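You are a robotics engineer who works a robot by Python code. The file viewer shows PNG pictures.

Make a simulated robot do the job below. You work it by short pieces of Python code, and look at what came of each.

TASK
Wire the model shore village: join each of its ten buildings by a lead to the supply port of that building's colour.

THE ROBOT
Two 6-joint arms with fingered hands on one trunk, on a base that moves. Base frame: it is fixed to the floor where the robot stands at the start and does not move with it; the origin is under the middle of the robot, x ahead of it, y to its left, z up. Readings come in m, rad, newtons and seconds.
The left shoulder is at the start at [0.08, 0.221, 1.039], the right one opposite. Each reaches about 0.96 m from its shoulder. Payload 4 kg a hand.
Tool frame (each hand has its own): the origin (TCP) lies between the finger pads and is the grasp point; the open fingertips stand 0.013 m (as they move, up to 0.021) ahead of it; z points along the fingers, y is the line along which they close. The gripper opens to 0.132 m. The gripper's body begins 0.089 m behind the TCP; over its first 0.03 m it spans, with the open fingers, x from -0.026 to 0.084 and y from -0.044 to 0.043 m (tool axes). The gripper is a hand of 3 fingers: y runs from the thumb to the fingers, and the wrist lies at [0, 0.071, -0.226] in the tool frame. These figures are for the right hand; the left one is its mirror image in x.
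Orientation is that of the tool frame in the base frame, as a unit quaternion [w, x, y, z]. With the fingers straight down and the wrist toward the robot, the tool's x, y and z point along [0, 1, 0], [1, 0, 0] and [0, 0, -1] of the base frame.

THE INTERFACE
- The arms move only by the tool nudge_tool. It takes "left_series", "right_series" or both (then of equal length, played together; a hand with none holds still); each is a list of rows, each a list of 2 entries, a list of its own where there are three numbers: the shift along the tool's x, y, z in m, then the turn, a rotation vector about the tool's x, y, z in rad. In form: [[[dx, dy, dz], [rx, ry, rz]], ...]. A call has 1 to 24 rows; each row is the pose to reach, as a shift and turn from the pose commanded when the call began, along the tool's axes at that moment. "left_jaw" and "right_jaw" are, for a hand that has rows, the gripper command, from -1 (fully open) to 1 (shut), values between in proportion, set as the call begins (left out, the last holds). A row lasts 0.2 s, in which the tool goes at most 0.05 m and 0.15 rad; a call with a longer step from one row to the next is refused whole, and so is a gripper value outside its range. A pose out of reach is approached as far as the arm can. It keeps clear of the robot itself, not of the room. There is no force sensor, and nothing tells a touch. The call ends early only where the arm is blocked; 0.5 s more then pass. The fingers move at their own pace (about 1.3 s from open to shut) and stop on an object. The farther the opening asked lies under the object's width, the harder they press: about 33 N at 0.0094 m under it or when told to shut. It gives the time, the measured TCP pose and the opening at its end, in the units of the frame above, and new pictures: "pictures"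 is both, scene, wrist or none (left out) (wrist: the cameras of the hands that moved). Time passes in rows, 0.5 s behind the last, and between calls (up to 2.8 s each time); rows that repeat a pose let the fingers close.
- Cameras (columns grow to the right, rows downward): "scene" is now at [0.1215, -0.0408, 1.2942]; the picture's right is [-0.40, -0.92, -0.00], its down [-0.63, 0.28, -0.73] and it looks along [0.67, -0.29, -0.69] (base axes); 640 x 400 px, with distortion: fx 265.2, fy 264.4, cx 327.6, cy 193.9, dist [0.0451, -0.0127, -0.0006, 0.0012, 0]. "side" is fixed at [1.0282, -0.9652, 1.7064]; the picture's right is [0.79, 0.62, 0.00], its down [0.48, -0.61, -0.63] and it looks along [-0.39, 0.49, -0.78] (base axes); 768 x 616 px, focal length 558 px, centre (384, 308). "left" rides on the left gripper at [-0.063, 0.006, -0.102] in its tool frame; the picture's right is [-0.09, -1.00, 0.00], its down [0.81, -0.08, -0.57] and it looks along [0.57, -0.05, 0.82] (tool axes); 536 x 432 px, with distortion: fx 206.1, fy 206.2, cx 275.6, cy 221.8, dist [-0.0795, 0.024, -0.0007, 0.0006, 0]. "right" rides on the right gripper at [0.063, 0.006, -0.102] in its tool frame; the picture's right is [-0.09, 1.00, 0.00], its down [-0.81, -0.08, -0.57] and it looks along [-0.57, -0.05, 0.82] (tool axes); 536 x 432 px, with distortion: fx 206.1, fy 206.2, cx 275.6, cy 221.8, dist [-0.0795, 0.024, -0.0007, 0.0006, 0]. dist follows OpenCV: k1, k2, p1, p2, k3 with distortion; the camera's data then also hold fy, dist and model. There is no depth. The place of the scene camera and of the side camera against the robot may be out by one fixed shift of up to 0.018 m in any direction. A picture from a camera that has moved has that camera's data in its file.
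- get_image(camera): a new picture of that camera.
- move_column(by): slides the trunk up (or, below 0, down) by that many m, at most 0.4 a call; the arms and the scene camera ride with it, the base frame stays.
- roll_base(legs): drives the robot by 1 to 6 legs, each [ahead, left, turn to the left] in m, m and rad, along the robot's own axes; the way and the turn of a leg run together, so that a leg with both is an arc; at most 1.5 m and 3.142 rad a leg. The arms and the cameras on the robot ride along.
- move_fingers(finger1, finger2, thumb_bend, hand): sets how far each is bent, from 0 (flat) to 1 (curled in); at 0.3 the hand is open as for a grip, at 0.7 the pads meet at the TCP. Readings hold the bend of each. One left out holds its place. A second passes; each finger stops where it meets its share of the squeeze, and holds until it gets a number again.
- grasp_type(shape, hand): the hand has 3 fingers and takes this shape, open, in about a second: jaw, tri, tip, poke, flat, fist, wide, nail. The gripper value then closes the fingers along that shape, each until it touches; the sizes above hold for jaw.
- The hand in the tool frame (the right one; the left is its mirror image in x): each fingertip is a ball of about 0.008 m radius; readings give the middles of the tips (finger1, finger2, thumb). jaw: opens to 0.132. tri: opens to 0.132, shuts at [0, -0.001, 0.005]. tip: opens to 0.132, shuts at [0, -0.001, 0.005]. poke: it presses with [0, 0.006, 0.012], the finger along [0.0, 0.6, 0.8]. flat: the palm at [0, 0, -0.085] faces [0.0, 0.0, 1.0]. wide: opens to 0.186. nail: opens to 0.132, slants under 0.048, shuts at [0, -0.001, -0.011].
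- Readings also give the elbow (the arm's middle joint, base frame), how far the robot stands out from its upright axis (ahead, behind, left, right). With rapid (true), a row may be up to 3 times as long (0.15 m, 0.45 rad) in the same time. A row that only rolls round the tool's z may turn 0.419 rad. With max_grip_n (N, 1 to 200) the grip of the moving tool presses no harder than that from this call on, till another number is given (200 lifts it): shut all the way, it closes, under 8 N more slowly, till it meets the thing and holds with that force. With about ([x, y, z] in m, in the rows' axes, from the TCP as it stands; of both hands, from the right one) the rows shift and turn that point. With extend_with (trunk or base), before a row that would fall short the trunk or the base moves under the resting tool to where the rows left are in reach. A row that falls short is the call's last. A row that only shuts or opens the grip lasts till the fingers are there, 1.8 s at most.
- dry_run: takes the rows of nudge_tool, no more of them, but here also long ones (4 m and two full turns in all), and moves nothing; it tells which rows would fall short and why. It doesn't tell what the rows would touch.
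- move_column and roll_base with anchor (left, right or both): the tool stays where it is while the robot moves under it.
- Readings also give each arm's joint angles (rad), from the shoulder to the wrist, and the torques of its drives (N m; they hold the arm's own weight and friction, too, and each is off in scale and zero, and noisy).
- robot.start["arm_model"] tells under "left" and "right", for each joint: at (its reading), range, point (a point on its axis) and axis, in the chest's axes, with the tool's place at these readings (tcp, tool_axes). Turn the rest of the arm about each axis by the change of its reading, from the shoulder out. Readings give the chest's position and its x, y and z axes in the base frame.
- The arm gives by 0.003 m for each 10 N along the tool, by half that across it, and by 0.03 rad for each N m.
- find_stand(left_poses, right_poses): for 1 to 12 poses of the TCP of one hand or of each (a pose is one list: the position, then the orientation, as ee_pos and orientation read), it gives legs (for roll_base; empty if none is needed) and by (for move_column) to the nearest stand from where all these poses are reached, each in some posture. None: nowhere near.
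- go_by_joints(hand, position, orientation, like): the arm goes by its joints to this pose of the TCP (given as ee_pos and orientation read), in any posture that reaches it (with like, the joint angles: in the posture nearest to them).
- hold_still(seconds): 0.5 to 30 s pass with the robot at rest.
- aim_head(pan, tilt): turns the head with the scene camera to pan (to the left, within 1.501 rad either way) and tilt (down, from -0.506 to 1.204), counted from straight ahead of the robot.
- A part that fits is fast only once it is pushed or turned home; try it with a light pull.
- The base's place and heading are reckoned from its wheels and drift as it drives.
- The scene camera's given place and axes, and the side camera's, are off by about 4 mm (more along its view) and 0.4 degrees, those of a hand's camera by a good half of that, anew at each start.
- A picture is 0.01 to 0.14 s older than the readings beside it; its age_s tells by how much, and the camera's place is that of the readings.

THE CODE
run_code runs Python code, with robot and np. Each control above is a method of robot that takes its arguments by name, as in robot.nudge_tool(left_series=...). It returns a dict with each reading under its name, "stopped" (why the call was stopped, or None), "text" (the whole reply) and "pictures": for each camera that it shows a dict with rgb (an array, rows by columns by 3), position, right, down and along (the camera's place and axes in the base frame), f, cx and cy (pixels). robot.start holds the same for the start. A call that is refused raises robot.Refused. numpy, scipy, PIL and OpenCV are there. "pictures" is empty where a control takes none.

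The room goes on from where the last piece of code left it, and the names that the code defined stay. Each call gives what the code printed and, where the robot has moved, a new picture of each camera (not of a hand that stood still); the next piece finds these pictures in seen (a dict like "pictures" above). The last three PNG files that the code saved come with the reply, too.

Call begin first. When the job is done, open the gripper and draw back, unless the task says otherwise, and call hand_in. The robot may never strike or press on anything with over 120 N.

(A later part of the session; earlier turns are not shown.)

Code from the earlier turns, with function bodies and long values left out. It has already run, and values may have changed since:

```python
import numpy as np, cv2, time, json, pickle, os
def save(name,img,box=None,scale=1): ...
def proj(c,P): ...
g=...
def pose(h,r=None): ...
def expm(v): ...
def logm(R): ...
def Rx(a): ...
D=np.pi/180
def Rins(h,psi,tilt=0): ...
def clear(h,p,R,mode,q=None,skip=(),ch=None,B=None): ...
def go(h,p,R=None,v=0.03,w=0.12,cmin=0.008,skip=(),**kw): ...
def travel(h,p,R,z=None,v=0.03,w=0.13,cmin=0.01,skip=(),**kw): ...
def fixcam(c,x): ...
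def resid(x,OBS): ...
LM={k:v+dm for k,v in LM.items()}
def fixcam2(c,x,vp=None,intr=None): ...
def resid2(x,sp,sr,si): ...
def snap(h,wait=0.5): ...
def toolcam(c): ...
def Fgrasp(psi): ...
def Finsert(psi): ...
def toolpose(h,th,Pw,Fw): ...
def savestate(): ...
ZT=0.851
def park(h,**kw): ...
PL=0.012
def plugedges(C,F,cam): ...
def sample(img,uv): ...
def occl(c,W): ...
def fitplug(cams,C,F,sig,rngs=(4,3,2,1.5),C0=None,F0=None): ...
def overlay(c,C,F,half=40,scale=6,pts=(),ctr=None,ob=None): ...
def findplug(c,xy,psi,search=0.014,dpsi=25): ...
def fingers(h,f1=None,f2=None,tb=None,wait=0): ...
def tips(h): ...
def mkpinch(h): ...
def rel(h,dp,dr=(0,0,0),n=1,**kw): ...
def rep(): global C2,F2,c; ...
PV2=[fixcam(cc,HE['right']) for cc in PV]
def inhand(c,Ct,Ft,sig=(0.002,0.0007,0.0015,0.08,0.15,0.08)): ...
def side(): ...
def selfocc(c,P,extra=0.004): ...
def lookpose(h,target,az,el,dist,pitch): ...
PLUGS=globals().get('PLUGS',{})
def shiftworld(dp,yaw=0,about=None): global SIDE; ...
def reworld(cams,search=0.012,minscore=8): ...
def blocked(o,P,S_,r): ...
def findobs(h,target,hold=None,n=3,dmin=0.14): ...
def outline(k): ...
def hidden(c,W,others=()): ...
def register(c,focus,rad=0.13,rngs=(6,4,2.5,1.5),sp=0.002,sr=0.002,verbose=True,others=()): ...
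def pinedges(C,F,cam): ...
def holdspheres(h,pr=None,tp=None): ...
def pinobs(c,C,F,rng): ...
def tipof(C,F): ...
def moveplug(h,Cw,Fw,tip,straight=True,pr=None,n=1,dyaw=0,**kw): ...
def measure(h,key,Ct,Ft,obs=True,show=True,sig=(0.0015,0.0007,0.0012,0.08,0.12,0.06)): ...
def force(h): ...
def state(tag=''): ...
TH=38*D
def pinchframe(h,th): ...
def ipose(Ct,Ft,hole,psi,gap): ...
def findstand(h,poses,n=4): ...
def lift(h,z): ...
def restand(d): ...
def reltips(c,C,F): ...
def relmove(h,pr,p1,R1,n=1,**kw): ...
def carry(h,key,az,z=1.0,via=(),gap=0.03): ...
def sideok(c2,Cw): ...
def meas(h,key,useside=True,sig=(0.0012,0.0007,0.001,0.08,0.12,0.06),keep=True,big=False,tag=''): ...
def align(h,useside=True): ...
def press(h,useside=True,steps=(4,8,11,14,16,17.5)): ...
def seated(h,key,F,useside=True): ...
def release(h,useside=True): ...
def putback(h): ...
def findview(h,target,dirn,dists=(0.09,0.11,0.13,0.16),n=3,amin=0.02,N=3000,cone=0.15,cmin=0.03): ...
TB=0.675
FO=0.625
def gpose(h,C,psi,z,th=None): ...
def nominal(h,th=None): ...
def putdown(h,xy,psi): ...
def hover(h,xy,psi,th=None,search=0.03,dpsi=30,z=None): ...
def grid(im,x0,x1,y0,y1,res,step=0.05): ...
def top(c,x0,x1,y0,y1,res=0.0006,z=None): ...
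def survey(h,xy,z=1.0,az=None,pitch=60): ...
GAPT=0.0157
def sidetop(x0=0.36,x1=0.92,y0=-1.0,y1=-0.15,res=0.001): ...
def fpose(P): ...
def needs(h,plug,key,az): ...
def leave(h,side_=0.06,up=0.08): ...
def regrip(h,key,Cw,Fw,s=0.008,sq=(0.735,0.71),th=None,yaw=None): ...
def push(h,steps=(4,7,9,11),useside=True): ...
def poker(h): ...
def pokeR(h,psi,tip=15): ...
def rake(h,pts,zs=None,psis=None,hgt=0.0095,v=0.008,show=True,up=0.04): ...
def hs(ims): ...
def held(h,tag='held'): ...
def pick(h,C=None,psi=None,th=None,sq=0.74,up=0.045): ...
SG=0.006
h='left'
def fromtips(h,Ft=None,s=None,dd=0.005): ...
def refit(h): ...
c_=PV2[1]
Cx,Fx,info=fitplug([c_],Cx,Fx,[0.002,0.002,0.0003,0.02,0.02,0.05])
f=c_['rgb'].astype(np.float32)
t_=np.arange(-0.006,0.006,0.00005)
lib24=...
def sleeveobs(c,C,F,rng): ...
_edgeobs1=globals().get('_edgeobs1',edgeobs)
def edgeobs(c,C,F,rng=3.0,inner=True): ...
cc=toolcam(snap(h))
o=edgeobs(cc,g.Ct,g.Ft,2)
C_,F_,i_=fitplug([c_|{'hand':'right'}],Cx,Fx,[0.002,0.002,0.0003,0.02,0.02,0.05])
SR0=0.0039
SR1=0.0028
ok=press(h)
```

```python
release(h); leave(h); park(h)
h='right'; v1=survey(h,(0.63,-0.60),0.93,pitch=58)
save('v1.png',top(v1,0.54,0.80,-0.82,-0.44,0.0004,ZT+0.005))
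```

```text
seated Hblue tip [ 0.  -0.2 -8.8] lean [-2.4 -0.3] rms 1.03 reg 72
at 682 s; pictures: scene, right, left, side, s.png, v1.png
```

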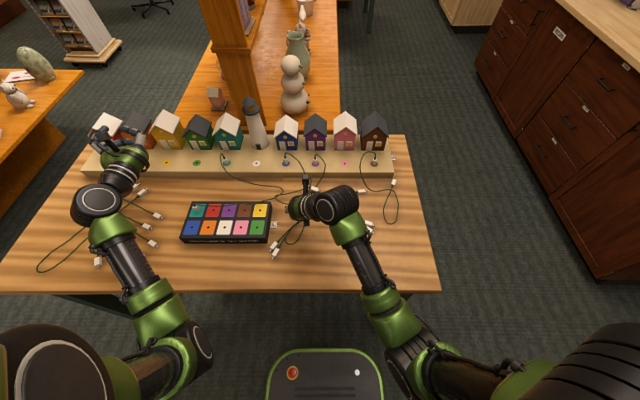

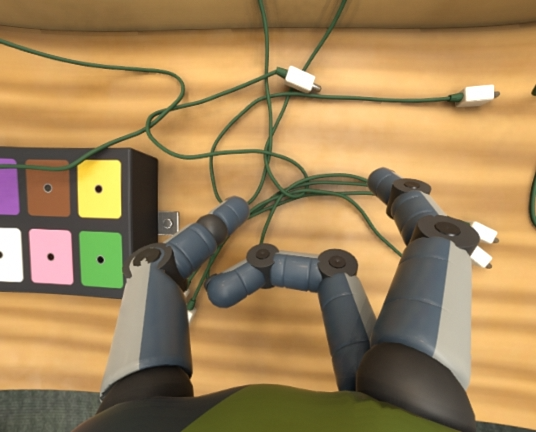

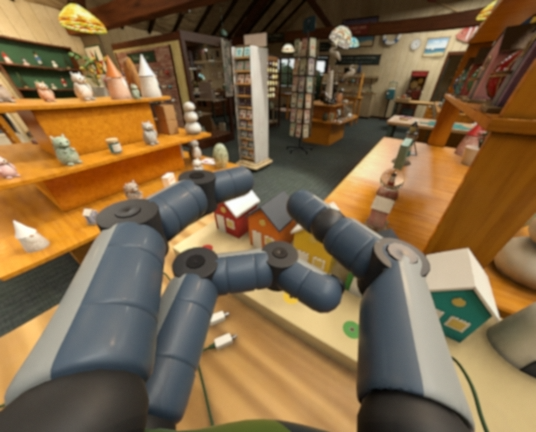

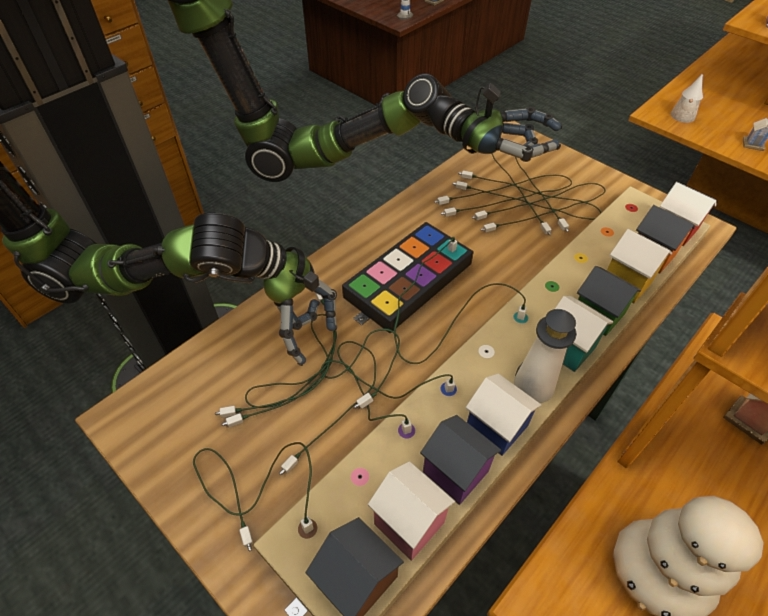

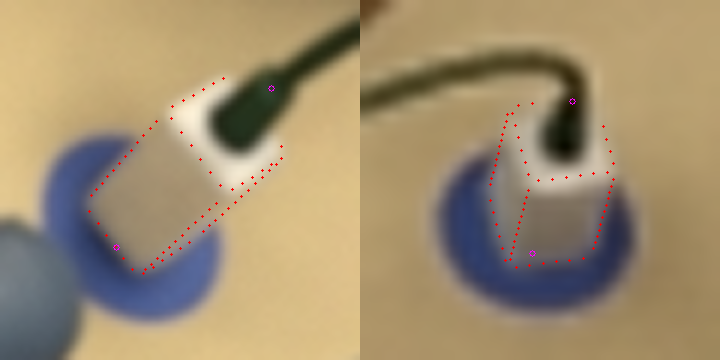

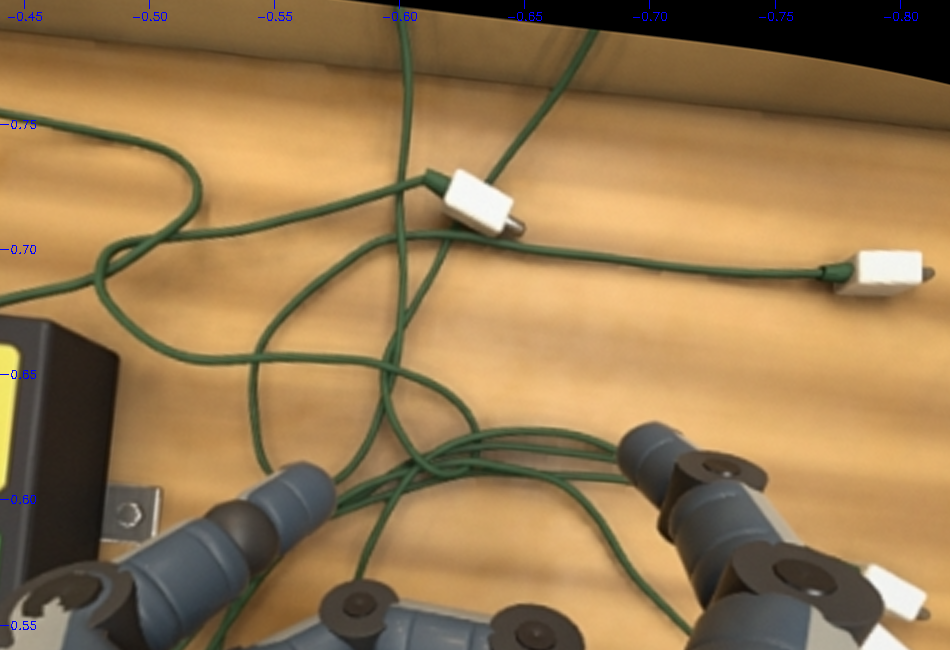

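```python
h='right'; vs=[v1]
for p,az,pt in (([0.66,-0.60,0.91],-25,50),([0.68,-0.68,0.91],20,45)):
    try: travel(h,p,Rins(h,az*D,pt*D)); vs.append(snap(h))
    except RuntimeError as e: print(e)
vs=[register(v,'Hpurple',rad=0.25) for v in vs]
C,psi,F,info=findplug(vs[1],(0.718,-0.632),-120*D,0.012,15)
res=[]
for dz in (0,0.003,0.006):
    v_=C-vs[1]['position']; C_=C+v_*dz/v_[2]
    C1,F1,info=fitplug(vs,C_,F,[0.004]*3+[0.3,0.3,0.2],rngs=(6,5,4,3,2,1.5)); print(C1,F1[:,0],F1[:,2],info['rms']); res.append((info['rms'],C1,F1))
_,C1,F1=min(res,key=lambda r:r[0])
save('v1.png',hs([overlay(v,C1,F1,45,5) for v in vs]))
```

```text
register: nothing in view
reg right n 72 / 72 focus 30 shift [ 0.5  0.3  1.   0.7 -0.2  0.8]
reg right n 126 / 126 focus 30 shift [ 0.9 -1.4  1.   1.4  0.2 -1.8]
[ 0.7151 -0.6295  0.8614] [-0.357  -0.9094 -0.2136] [ 0.3041  0.1031 -0.9471] 0.8083116252425683
[ 0.7151 -0.6295  0.8614] [-0.3569 -0.9094 -0.2137] [ 0.3042  0.1031 -0.947 ] 0.8076725748084971
[ 0.7152 -0.6295  0.8614] [-0.3525 -0.909  -0.2226] [ 0.3092  0.1114 -0.9445] 0.8027727922471299
at 686 s; pictures: scene, right, side, v1.png
```

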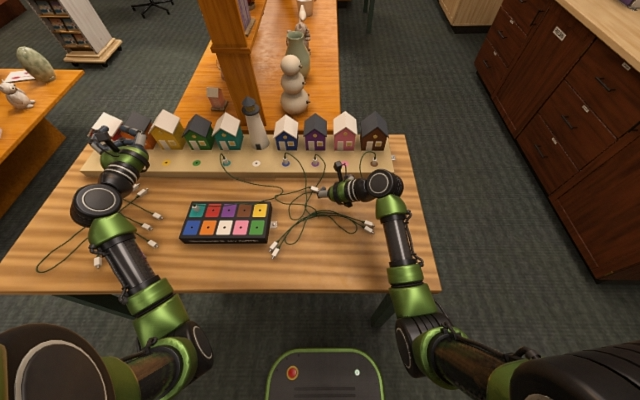

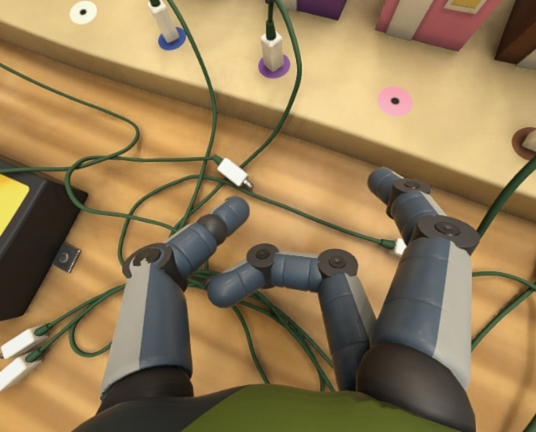

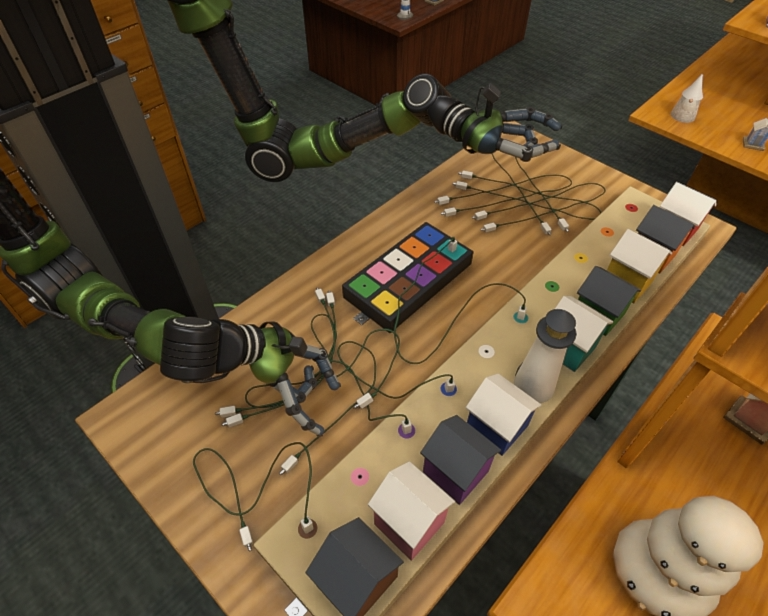

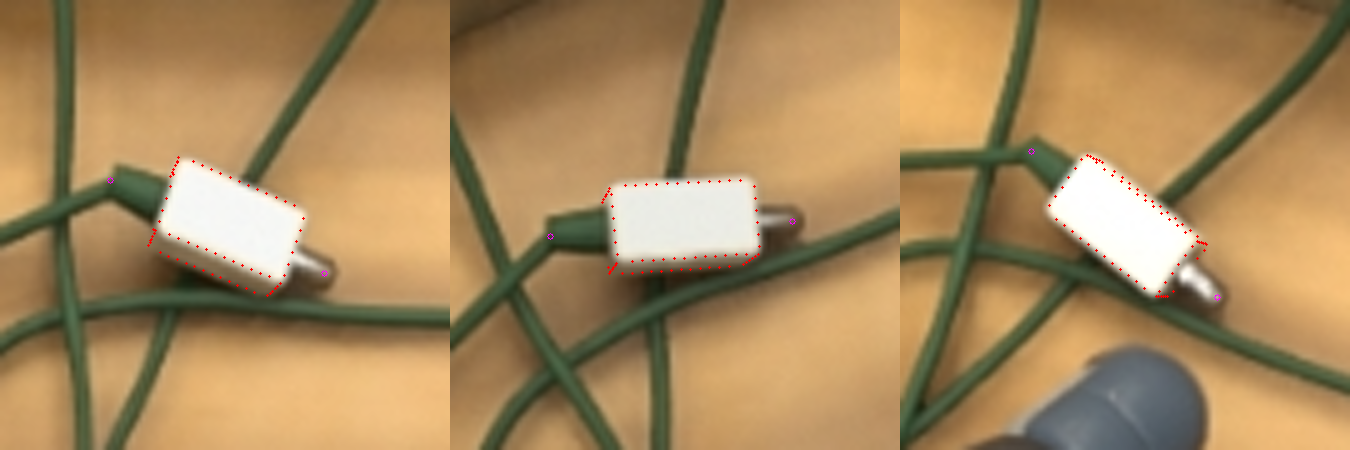

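```python
lib25 = r'''
def gpose6(h,C,F,dz=0.0,dd=0.0035,th=None):
    sb=1 if h=='right' else -1; P=C-SG*F[:,0]+sb*(GAPT+0.0005)*F[:,1]-dd*F[:,2]+[0,0,dz]
    pt,Fp=pinchframe(h,th or TH); R=F@Rx(-2*D*sb)@Fp.T
    return P-R@np.array([0,-0.014,0.0037]),R
def pick6(h,C,F,Fh,dd=0.0035,th=None,sq=0.74):
    fingers(h,FO,None,TB); travel(h,*gpose6(h,C,Fh,0.04,dd,th)); c=snap(h)
    C1,F1,info=fitplug([c],C,F,[0.002,0.002,0.0005,0.05,0.05,0.05],rngs=(5,4,3,2,1.5)); print('seen',((C1-C)*1000).round(1),info['rms']); ims=[overlay(c,C1,F1,40,5)]
    p,R=gpose6(h,C1,Fh,0,dd,th); print(clear(h,p,R,'pinch')); relmove(h,c['pose'],p,R,n=7); c=snap(h)
    C2,F2,info=fitplug([c],C1,F1,[0.002,0.002,0.001,0.1,0.1,0.1],rngs=(4,3,2,1.5)); print('tips',(reltips(c,C2,F2)*1000).round(1).tolist(),(info['x'][:3]*1000).round(1),(info['x'][3:6]/D).round(0)); ims.append(overlay(c,C2,F2,40,5))
    fingers(h,sq,None,None,wait=0.5); rel(h,[0,0,0.04],n=5); g.h=h; tp=tips(h); print('gap %.1f'%(1000*np.linalg.norm(tp[0]-tp[2]))); ims.append(cv2.resize(refit(h),(400,400))); save('p.png',hs(ims))
'''
open('/workdir/lib25.py','w').write(lib25); exec(lib25)
# depth check of the seated plugs in the last right-hand views
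for k,az in (('Hpurple',-30),('Hblue',-35)):
    for v in vs[1:]:
        bst=None
        for a in (-45,-30,-15,0):
            Cw,Fw,info=fitplug([v],LM[k]+[0,0,0.0125],Finsert(a*D),(0.003,0.0004,0.0004,0.15,0.04,0.04)); o=info['ob'][0]
            e=((proj(v,o['P']@Fw.T+Cw)-o['uv'])*o['n']).sum(1); s_=(o['w']*np.exp(-e*e/0.5)).sum()
            if bst is None or s_>bst[0]: bst=(s_,Cw,Fw)
        print(k,round(bst[0],1),((tipof(*bst[1:])-LM[k])*1000).round(1),(bst[2][:2,0]/D).round(1))
lift('right',1.0); park('right'); h='left'
PLUGS['C1']=(C1,np.arctan2(F1[1,0],F1[0,0]))
a=F1[:,0]; b=np.cross([0,0,-1.],a); b/=np.linalg.norm(b); Fl=np.c_[a,b,np.cross(a,b)]; rr=logm(Fl.T@F1); print(rr/D); Fh=Fl@expm(rr*0.5)
print(findstand(h,[gpose6(h,C1,Fh)]+needs(h,'C1','Spurple',-10)[1:],2))
```

```text
Hpurple 25.7 [ 0.8  0.7 -9.4] [2.1 1.8]
Hpurple 38.0 [ 0.9  0.5 -9.8] [2.3 0.4]
Hblue 35.9 [ 1.   0.9 -8.2] [2.  3.7]
Hblue 29.2 [-0.8  0.1 -8. ] [-3.8  1.8]
[14.3572 -0.     -0.    ]
[(-0.35, 0.35, array([-0., -0., -0.]), 1.359), (-0.311, 0.34, array([ 0.   ,  0.   , -0.019]), 1.34)]
at 692 s; pictures: scene, right, side
```

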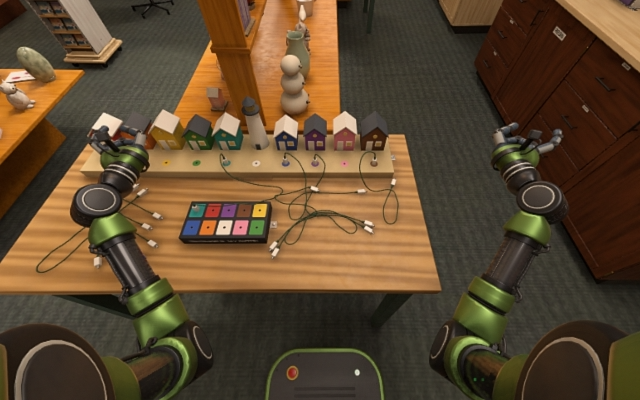

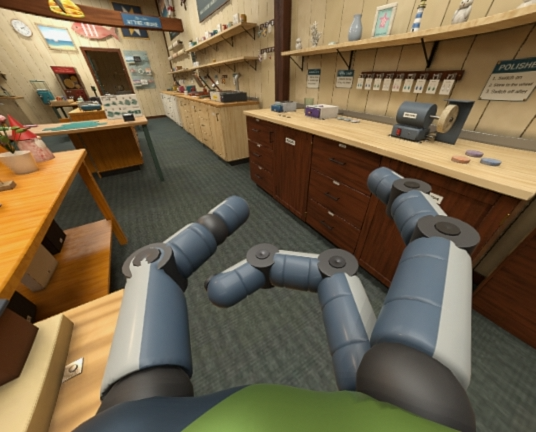

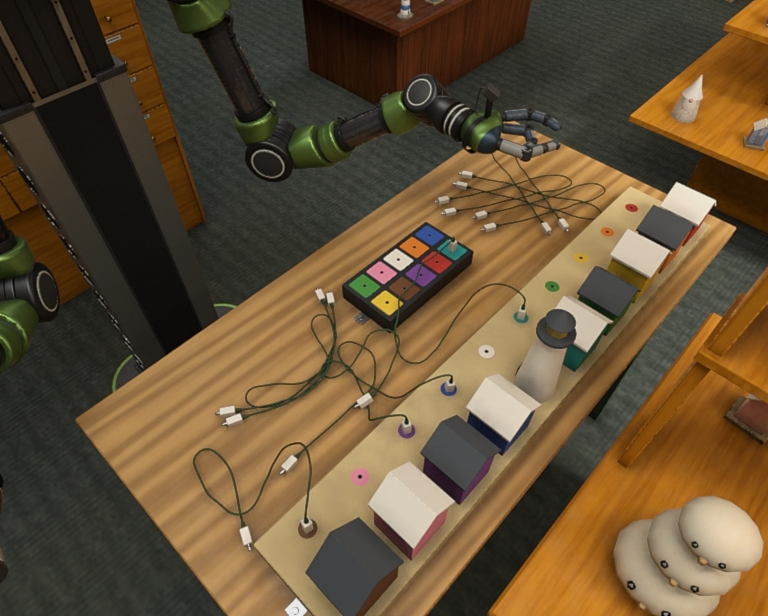

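```python
import re
srcs={}
for i in range(0,40):
    try:
        s=open(f'/workdir/lib{i}.py').read()
    except Exception as e:
        continue
    import ast
    t=ast.parse(s)
    for n in t.body:
        if isinstance(n,ast.FunctionDef):
            srcs[n.name]=(i,ast.get_source_segment(s,n))
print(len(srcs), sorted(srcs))
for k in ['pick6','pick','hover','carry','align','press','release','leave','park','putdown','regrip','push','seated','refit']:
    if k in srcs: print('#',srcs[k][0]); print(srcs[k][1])
```

```text
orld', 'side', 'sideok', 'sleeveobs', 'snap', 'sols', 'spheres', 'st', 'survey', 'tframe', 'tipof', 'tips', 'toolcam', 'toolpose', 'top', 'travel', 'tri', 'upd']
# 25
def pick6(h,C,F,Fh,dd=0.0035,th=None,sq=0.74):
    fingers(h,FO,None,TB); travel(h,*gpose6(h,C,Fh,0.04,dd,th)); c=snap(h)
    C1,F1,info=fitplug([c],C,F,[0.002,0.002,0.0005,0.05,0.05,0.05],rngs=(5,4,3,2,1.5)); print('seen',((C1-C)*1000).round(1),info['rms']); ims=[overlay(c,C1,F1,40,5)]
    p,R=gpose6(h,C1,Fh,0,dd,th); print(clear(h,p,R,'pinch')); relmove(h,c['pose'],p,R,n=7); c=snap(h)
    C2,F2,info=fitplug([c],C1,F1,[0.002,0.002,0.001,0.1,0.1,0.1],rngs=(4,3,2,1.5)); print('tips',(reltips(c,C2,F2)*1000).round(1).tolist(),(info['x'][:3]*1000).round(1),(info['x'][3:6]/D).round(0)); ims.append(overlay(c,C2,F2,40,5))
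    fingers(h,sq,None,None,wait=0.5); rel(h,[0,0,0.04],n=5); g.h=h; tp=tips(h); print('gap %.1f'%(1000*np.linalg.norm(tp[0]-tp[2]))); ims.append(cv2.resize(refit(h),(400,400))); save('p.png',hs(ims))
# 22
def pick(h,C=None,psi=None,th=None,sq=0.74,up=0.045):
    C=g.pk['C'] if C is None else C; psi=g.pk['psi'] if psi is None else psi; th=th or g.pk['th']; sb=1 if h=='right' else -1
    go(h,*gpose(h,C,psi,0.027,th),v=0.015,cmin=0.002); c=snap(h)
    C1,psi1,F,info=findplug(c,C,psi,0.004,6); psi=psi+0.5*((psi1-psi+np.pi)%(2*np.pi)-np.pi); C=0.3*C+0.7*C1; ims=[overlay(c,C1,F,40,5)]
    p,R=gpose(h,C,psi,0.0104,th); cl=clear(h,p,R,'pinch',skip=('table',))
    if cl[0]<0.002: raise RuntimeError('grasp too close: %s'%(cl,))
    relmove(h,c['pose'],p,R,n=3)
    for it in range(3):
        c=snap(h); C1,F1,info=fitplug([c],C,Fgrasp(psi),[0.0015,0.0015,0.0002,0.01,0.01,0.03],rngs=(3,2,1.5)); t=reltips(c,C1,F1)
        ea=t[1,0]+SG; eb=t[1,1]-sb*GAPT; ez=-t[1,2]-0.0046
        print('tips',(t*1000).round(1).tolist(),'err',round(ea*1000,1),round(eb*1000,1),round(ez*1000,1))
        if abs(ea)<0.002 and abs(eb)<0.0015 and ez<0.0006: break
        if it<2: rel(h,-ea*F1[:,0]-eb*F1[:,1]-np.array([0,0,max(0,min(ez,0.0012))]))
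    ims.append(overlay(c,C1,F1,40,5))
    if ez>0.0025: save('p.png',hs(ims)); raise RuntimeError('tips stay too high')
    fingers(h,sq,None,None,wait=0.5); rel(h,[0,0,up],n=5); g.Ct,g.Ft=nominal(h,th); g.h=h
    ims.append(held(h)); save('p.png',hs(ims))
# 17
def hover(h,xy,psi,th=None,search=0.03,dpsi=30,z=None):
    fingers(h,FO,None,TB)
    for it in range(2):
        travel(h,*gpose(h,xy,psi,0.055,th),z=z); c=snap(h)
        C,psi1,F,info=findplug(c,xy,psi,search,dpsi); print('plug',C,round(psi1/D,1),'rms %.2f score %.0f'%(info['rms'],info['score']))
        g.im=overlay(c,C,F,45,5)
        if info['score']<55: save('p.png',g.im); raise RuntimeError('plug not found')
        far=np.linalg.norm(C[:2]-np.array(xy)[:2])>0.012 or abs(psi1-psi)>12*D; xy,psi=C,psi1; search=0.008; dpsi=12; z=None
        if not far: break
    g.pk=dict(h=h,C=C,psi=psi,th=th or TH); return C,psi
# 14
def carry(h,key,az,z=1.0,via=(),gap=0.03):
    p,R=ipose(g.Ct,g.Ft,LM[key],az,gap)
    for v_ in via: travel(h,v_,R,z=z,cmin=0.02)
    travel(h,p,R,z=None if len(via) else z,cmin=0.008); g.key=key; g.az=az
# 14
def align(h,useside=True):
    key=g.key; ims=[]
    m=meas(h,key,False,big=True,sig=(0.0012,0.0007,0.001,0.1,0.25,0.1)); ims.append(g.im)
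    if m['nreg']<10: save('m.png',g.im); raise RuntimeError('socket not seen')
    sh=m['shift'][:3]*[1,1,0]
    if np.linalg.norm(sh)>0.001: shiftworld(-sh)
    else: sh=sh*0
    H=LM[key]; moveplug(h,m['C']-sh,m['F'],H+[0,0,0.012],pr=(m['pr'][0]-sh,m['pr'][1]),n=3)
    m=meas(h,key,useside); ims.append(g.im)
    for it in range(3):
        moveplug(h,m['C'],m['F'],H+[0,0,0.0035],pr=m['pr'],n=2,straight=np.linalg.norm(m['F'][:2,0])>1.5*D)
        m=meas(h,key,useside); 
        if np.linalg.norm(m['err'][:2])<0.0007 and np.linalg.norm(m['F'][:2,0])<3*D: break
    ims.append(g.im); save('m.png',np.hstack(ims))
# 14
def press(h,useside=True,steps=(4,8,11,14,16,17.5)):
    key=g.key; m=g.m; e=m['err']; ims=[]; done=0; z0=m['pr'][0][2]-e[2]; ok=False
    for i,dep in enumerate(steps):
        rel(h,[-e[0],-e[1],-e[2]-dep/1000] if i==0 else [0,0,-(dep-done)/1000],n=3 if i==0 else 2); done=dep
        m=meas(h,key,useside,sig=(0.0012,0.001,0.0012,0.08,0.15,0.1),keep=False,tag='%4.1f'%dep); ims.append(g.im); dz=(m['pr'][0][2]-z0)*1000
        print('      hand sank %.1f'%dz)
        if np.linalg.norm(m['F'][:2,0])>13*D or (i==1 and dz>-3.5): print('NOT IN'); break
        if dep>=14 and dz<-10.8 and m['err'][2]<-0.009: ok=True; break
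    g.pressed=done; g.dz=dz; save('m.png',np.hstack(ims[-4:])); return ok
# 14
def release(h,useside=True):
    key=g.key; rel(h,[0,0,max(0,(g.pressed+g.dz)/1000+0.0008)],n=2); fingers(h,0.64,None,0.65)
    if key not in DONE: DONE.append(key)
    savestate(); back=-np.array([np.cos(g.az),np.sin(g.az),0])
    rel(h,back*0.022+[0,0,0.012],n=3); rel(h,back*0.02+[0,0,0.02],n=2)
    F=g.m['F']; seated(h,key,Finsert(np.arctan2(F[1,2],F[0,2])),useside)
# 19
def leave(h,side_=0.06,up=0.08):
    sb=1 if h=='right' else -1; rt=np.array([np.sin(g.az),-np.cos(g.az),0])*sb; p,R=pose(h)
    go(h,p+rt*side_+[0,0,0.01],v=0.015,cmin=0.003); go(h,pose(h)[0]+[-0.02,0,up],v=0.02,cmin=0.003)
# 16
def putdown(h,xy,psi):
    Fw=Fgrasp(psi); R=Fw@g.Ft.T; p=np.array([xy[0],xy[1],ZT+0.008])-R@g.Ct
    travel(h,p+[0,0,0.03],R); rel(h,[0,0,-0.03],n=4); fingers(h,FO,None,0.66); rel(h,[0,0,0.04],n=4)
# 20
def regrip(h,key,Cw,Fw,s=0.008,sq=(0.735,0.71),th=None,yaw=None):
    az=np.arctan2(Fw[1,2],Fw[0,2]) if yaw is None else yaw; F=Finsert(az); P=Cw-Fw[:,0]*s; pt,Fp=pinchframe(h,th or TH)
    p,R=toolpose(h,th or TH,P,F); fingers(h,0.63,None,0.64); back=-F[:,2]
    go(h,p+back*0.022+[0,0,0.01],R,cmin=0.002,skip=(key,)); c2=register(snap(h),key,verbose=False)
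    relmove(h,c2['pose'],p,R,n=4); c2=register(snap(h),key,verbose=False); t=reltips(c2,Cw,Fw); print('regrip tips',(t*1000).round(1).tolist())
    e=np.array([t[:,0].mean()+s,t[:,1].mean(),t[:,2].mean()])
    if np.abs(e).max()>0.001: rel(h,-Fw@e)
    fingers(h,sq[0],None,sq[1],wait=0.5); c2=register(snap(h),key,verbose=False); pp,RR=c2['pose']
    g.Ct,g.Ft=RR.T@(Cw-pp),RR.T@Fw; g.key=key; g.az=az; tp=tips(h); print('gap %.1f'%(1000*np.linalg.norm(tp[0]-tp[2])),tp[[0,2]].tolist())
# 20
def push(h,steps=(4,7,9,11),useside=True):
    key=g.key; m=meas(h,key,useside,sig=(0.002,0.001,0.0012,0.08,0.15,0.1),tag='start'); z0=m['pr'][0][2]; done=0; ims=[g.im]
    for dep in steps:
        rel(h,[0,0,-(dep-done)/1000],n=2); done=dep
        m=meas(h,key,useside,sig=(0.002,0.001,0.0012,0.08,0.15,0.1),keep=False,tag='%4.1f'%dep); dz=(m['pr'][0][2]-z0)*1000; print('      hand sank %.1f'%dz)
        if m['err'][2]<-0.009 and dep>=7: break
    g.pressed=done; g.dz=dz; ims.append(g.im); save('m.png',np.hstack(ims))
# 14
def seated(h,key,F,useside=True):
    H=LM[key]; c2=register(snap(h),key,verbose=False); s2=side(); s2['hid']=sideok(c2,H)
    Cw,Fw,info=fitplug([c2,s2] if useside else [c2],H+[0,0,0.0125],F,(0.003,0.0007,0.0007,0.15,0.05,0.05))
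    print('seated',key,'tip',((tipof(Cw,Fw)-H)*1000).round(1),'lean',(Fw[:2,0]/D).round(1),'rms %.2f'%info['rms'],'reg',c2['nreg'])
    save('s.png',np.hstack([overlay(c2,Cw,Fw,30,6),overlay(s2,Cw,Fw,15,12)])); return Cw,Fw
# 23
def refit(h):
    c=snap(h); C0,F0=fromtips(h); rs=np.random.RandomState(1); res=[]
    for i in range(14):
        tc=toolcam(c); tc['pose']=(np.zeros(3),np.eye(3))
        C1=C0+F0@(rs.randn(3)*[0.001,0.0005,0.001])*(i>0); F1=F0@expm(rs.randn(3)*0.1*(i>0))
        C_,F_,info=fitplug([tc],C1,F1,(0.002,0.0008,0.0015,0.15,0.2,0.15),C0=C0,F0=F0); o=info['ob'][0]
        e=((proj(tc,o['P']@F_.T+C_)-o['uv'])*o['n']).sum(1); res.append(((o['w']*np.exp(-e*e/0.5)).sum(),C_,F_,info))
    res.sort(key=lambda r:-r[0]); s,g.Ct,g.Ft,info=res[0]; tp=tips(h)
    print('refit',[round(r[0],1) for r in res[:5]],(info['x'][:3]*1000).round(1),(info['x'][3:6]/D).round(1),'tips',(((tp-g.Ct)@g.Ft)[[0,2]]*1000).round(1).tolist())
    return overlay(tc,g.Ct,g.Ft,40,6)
at 692 s; pictures: none, as the robot has not moved
```

```python
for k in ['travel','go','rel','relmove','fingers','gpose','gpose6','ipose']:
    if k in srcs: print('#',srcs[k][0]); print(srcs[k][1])
h='left'; pick6(h,C1,F1,Fh)
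```

```text
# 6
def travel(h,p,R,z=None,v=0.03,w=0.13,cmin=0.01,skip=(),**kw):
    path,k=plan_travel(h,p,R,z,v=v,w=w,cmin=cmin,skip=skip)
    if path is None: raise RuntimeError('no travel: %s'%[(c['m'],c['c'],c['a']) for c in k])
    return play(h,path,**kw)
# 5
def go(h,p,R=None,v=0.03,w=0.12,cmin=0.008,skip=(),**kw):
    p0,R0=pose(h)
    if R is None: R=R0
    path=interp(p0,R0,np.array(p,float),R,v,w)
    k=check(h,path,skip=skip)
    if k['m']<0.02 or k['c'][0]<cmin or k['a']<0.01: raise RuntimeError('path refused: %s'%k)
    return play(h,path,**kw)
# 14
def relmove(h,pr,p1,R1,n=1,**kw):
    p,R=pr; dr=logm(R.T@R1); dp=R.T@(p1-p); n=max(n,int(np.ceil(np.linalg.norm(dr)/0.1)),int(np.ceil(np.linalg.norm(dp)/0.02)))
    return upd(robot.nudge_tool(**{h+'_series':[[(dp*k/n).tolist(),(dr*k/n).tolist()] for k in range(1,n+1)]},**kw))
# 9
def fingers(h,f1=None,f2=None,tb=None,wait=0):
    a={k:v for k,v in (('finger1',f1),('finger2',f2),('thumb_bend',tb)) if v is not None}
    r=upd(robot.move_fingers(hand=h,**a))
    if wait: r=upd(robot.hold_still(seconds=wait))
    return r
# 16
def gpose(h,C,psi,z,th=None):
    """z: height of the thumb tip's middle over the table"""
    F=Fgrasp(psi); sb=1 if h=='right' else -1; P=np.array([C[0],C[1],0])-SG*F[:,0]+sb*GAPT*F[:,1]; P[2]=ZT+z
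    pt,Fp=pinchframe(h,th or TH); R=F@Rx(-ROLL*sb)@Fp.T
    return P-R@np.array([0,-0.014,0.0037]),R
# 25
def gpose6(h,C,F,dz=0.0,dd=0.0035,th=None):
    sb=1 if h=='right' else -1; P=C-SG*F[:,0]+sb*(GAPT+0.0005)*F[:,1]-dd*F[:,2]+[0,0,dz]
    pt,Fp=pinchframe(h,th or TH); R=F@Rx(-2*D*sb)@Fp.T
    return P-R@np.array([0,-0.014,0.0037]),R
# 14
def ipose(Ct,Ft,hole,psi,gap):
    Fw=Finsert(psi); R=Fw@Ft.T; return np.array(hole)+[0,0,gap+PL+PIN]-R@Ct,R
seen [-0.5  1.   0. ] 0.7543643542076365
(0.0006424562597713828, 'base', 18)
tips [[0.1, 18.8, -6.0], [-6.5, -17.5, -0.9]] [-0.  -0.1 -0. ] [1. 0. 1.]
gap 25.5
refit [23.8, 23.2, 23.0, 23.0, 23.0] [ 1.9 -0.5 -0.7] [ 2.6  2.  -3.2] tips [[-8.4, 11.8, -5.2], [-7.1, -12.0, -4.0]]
at 708 s; pictures: scene, left, side, p.png
```

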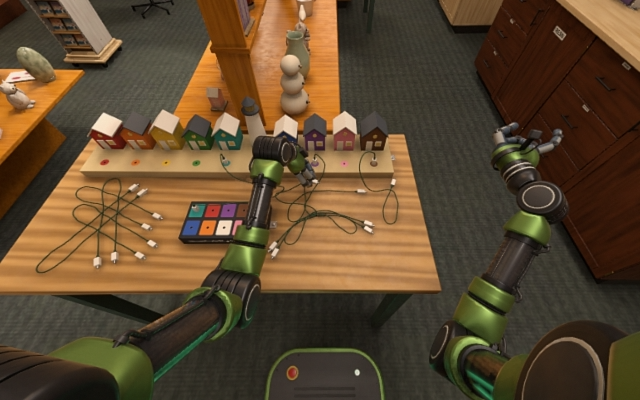

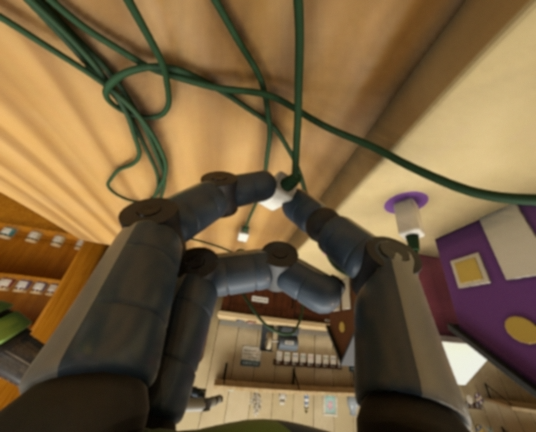

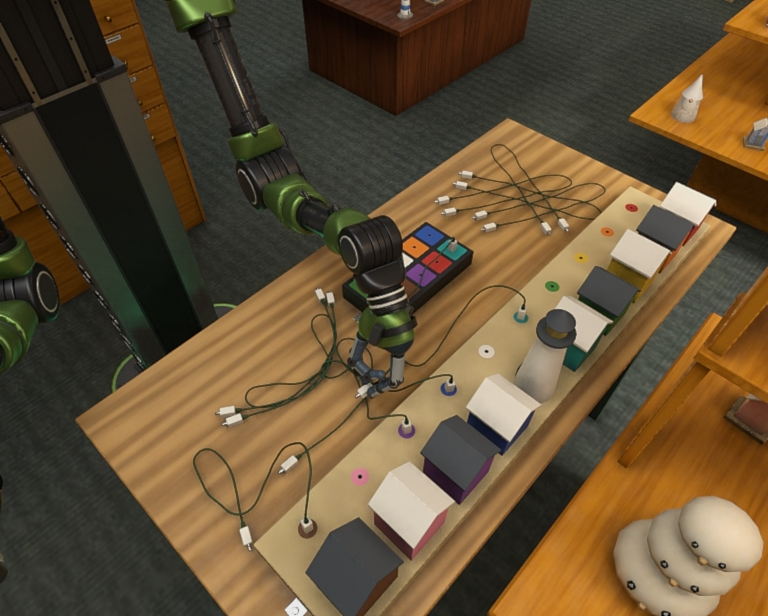

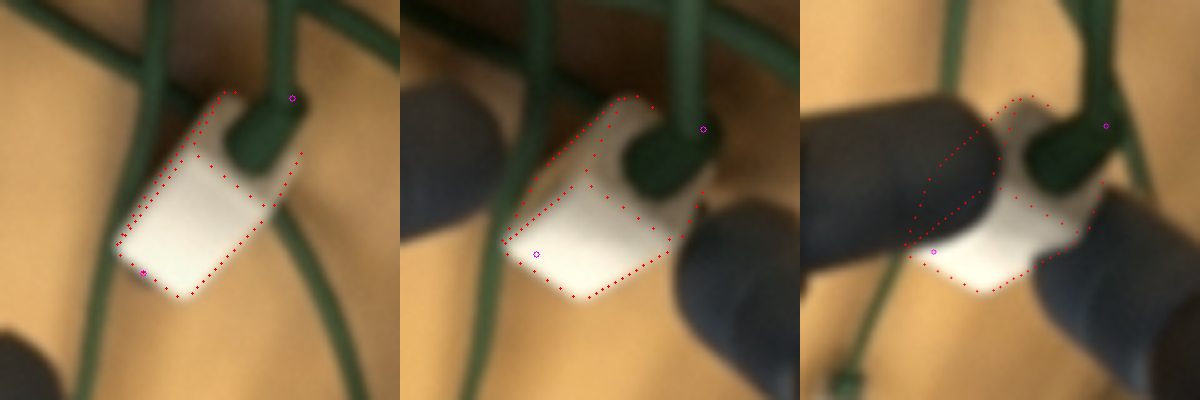

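```python
p,R=pose(h); print(p)
go(h,[p[0]-0.01,p[1]+0.02,0.94],v=0.015); im=held(h)
s=side(); save('v1.png',hs([top(s,0.48,0.9,-0.95,-0.2,0.0007)]))
save('p.png',im)
```

```text
[ 0.7171 -0.6284  0.9116]
held gap 25.0 dev [2.4 1.7 0.5] [-1.1  0.6  0.5] rms 0.49 tips [[-9.6, 13.8, -6.3], [-7.8, -11.2, -5.1]]
at 710 s; pictures: scene, left, side, v1.png, p.png
```

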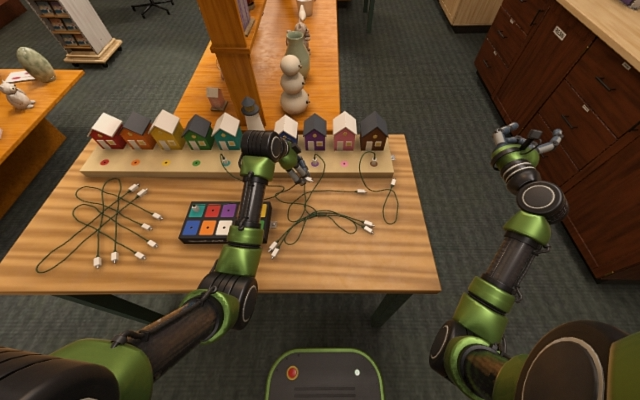

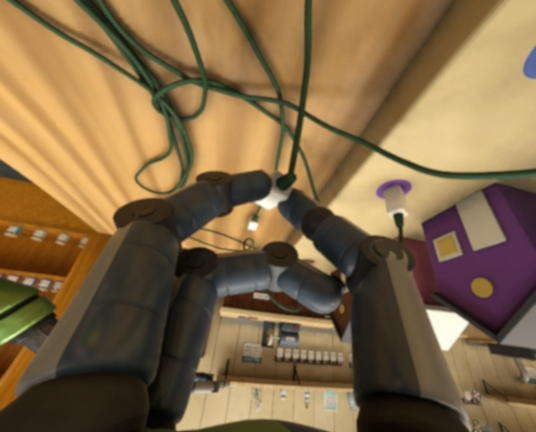

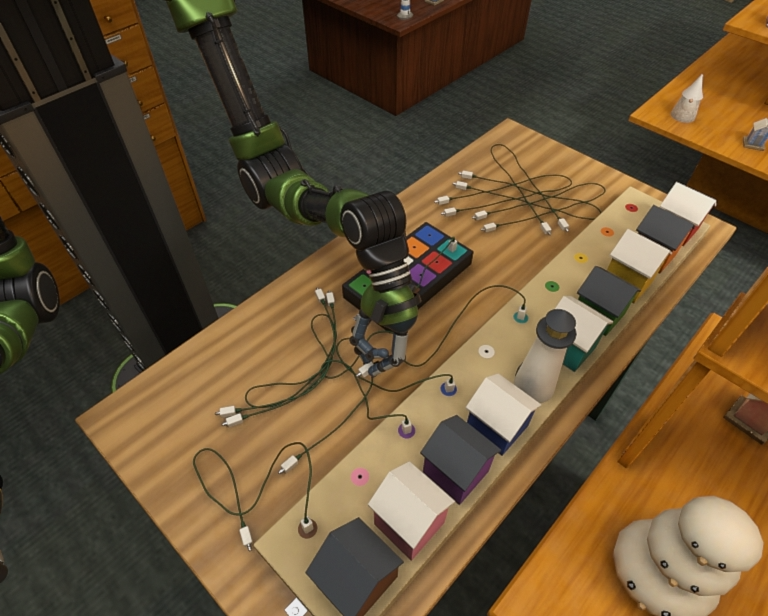

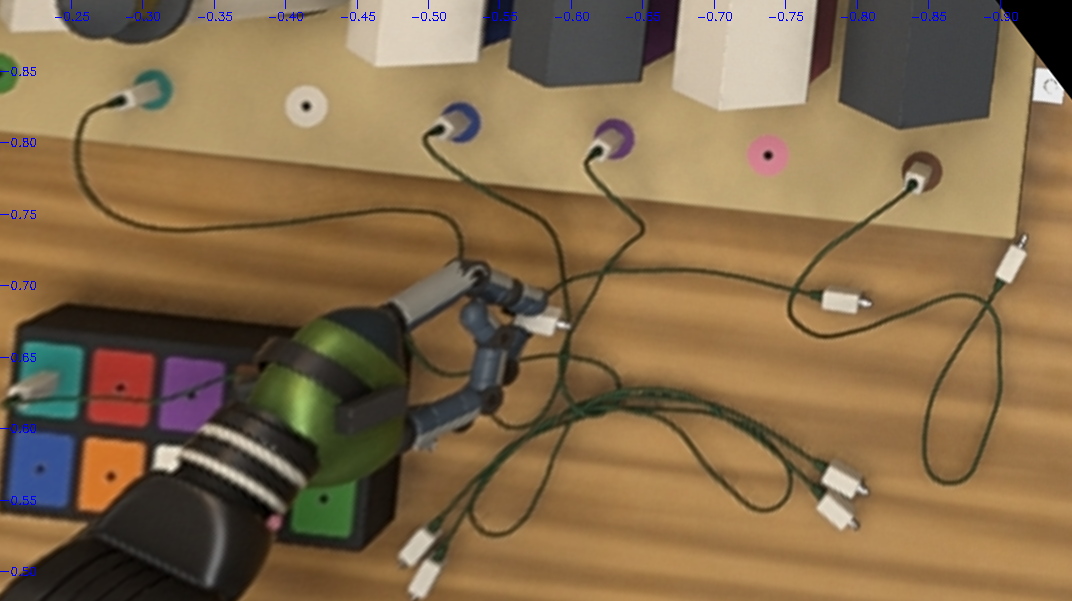

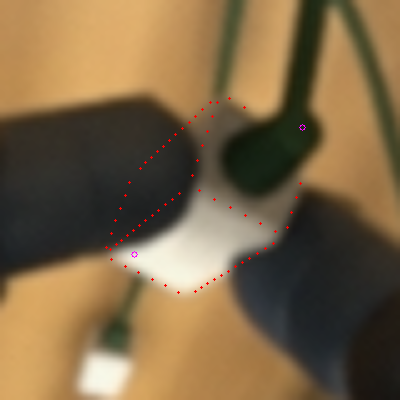

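```python
im=refit(h)
try:
    carry(h,'Spurple',-10*D,z=0.97); align(h)
except Exception as e: print('ERR',e)
```

```text
refit [21.6, 21.6, 21.6, 21.5, 21.5] [ 0.8 -1.2 -0.8] [ 1.6  1.7 -4. ] tips [[-7.6, 13.1, -4.8], [-5.9, -11.9, -4.1]]
 reg 123 [ 2.1 -0.2  0.2] own [ 1.5  0.9 28.4] [-1.  -0.3] rms 1.11 d [ 1.  -0.4  0.4] [ 3.  1. -0.] tq [9.  9.1]
 reg 105 [-1.7  0.2  0.9] own [-0.1  0.3 11. ] [-0.1  1.2] | +side(30) [-1.6  0.6 13.1] [-0.5  0.2] rms 0.93 d [-1.2  0.4 -0.9] [-0.  0. -0.] tq [8.8 9.3]
 reg 101 [-0.6 -0.1 -0. ] own [ 0.1 -0.8  3. ] [-2.  -0.7] | +side(29) [ 0.3 -0.7  3.5] [-1. -1.] rms 0.90 d [-0.2 -0.1 -0. ] [-1.  0. -1.] tq [8.9 9.3]
 reg 100 [-0.6 -0.2  0. ] own [-0.6 -1.2  3.4] [-2.8 -1.5] | +side(29) [ 0.3 -0.8  3.6] [-1.  -1.2] rms 0.96 d [-0.  -0.1  0. ] [-0. -0. -0.] tq [9. 9.]
 reg 100 [-0.9 -0.   0.5] own [-2.4  1.1  3.3] [-3.5  1.7] | +side(29) [-0.8  0.5  3.5] [-0.5  0.2] rms 0.99 d [-0.   0.2 -0.1] [1. 1. 0.] tq [8.6 9.2]
at 725 s; pictures: scene, left, side, m.png
```

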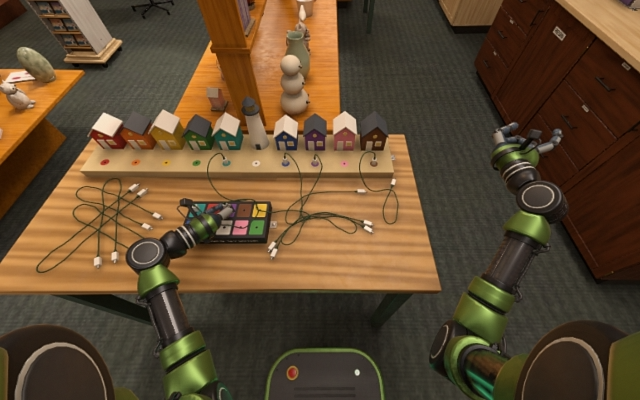

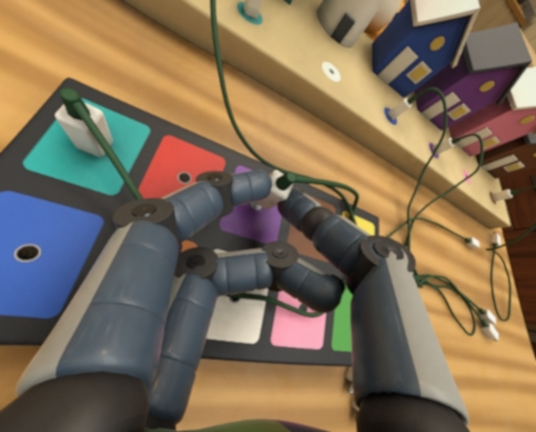

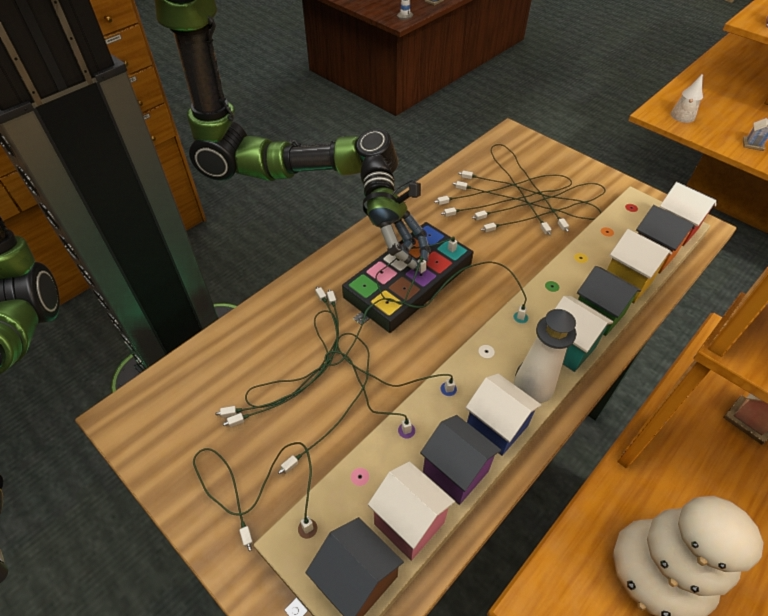

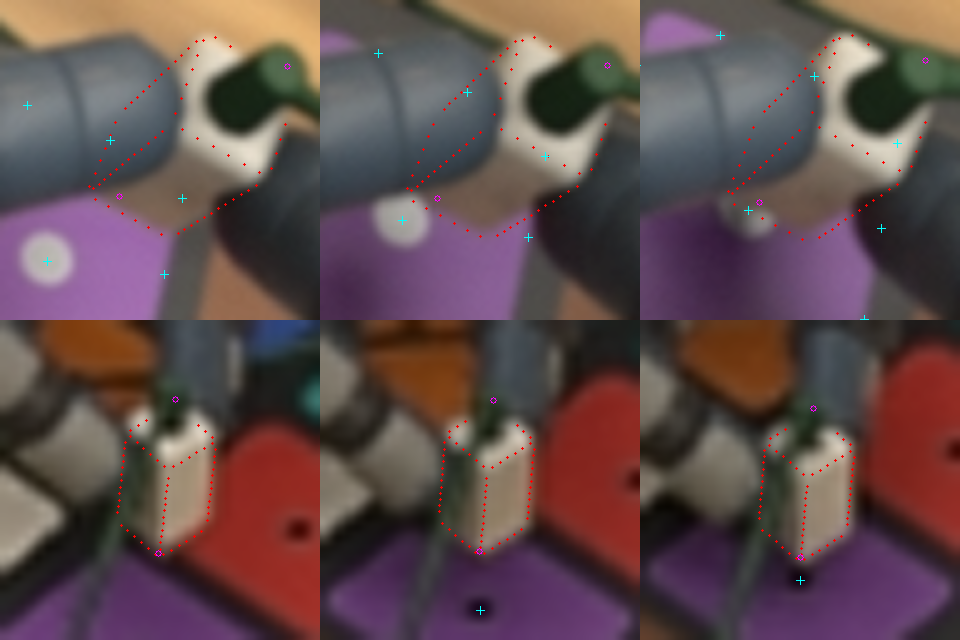

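```python
s=side(); 
a=cv2.resize(s['rgb'][200:400,300:540],None,fx=5,fy=5,interpolation=cv2.INTER_CUBIC); save('v1.png',a)
c=snap(h); save('v2.png',cv2.resize(c['rgb'],None,fx=2.2,fy=2.2,interpolation=cv2.INTER_CUBIC))
```

```text
at 726 s; pictures: scene, side, v1.png, v2.png
```

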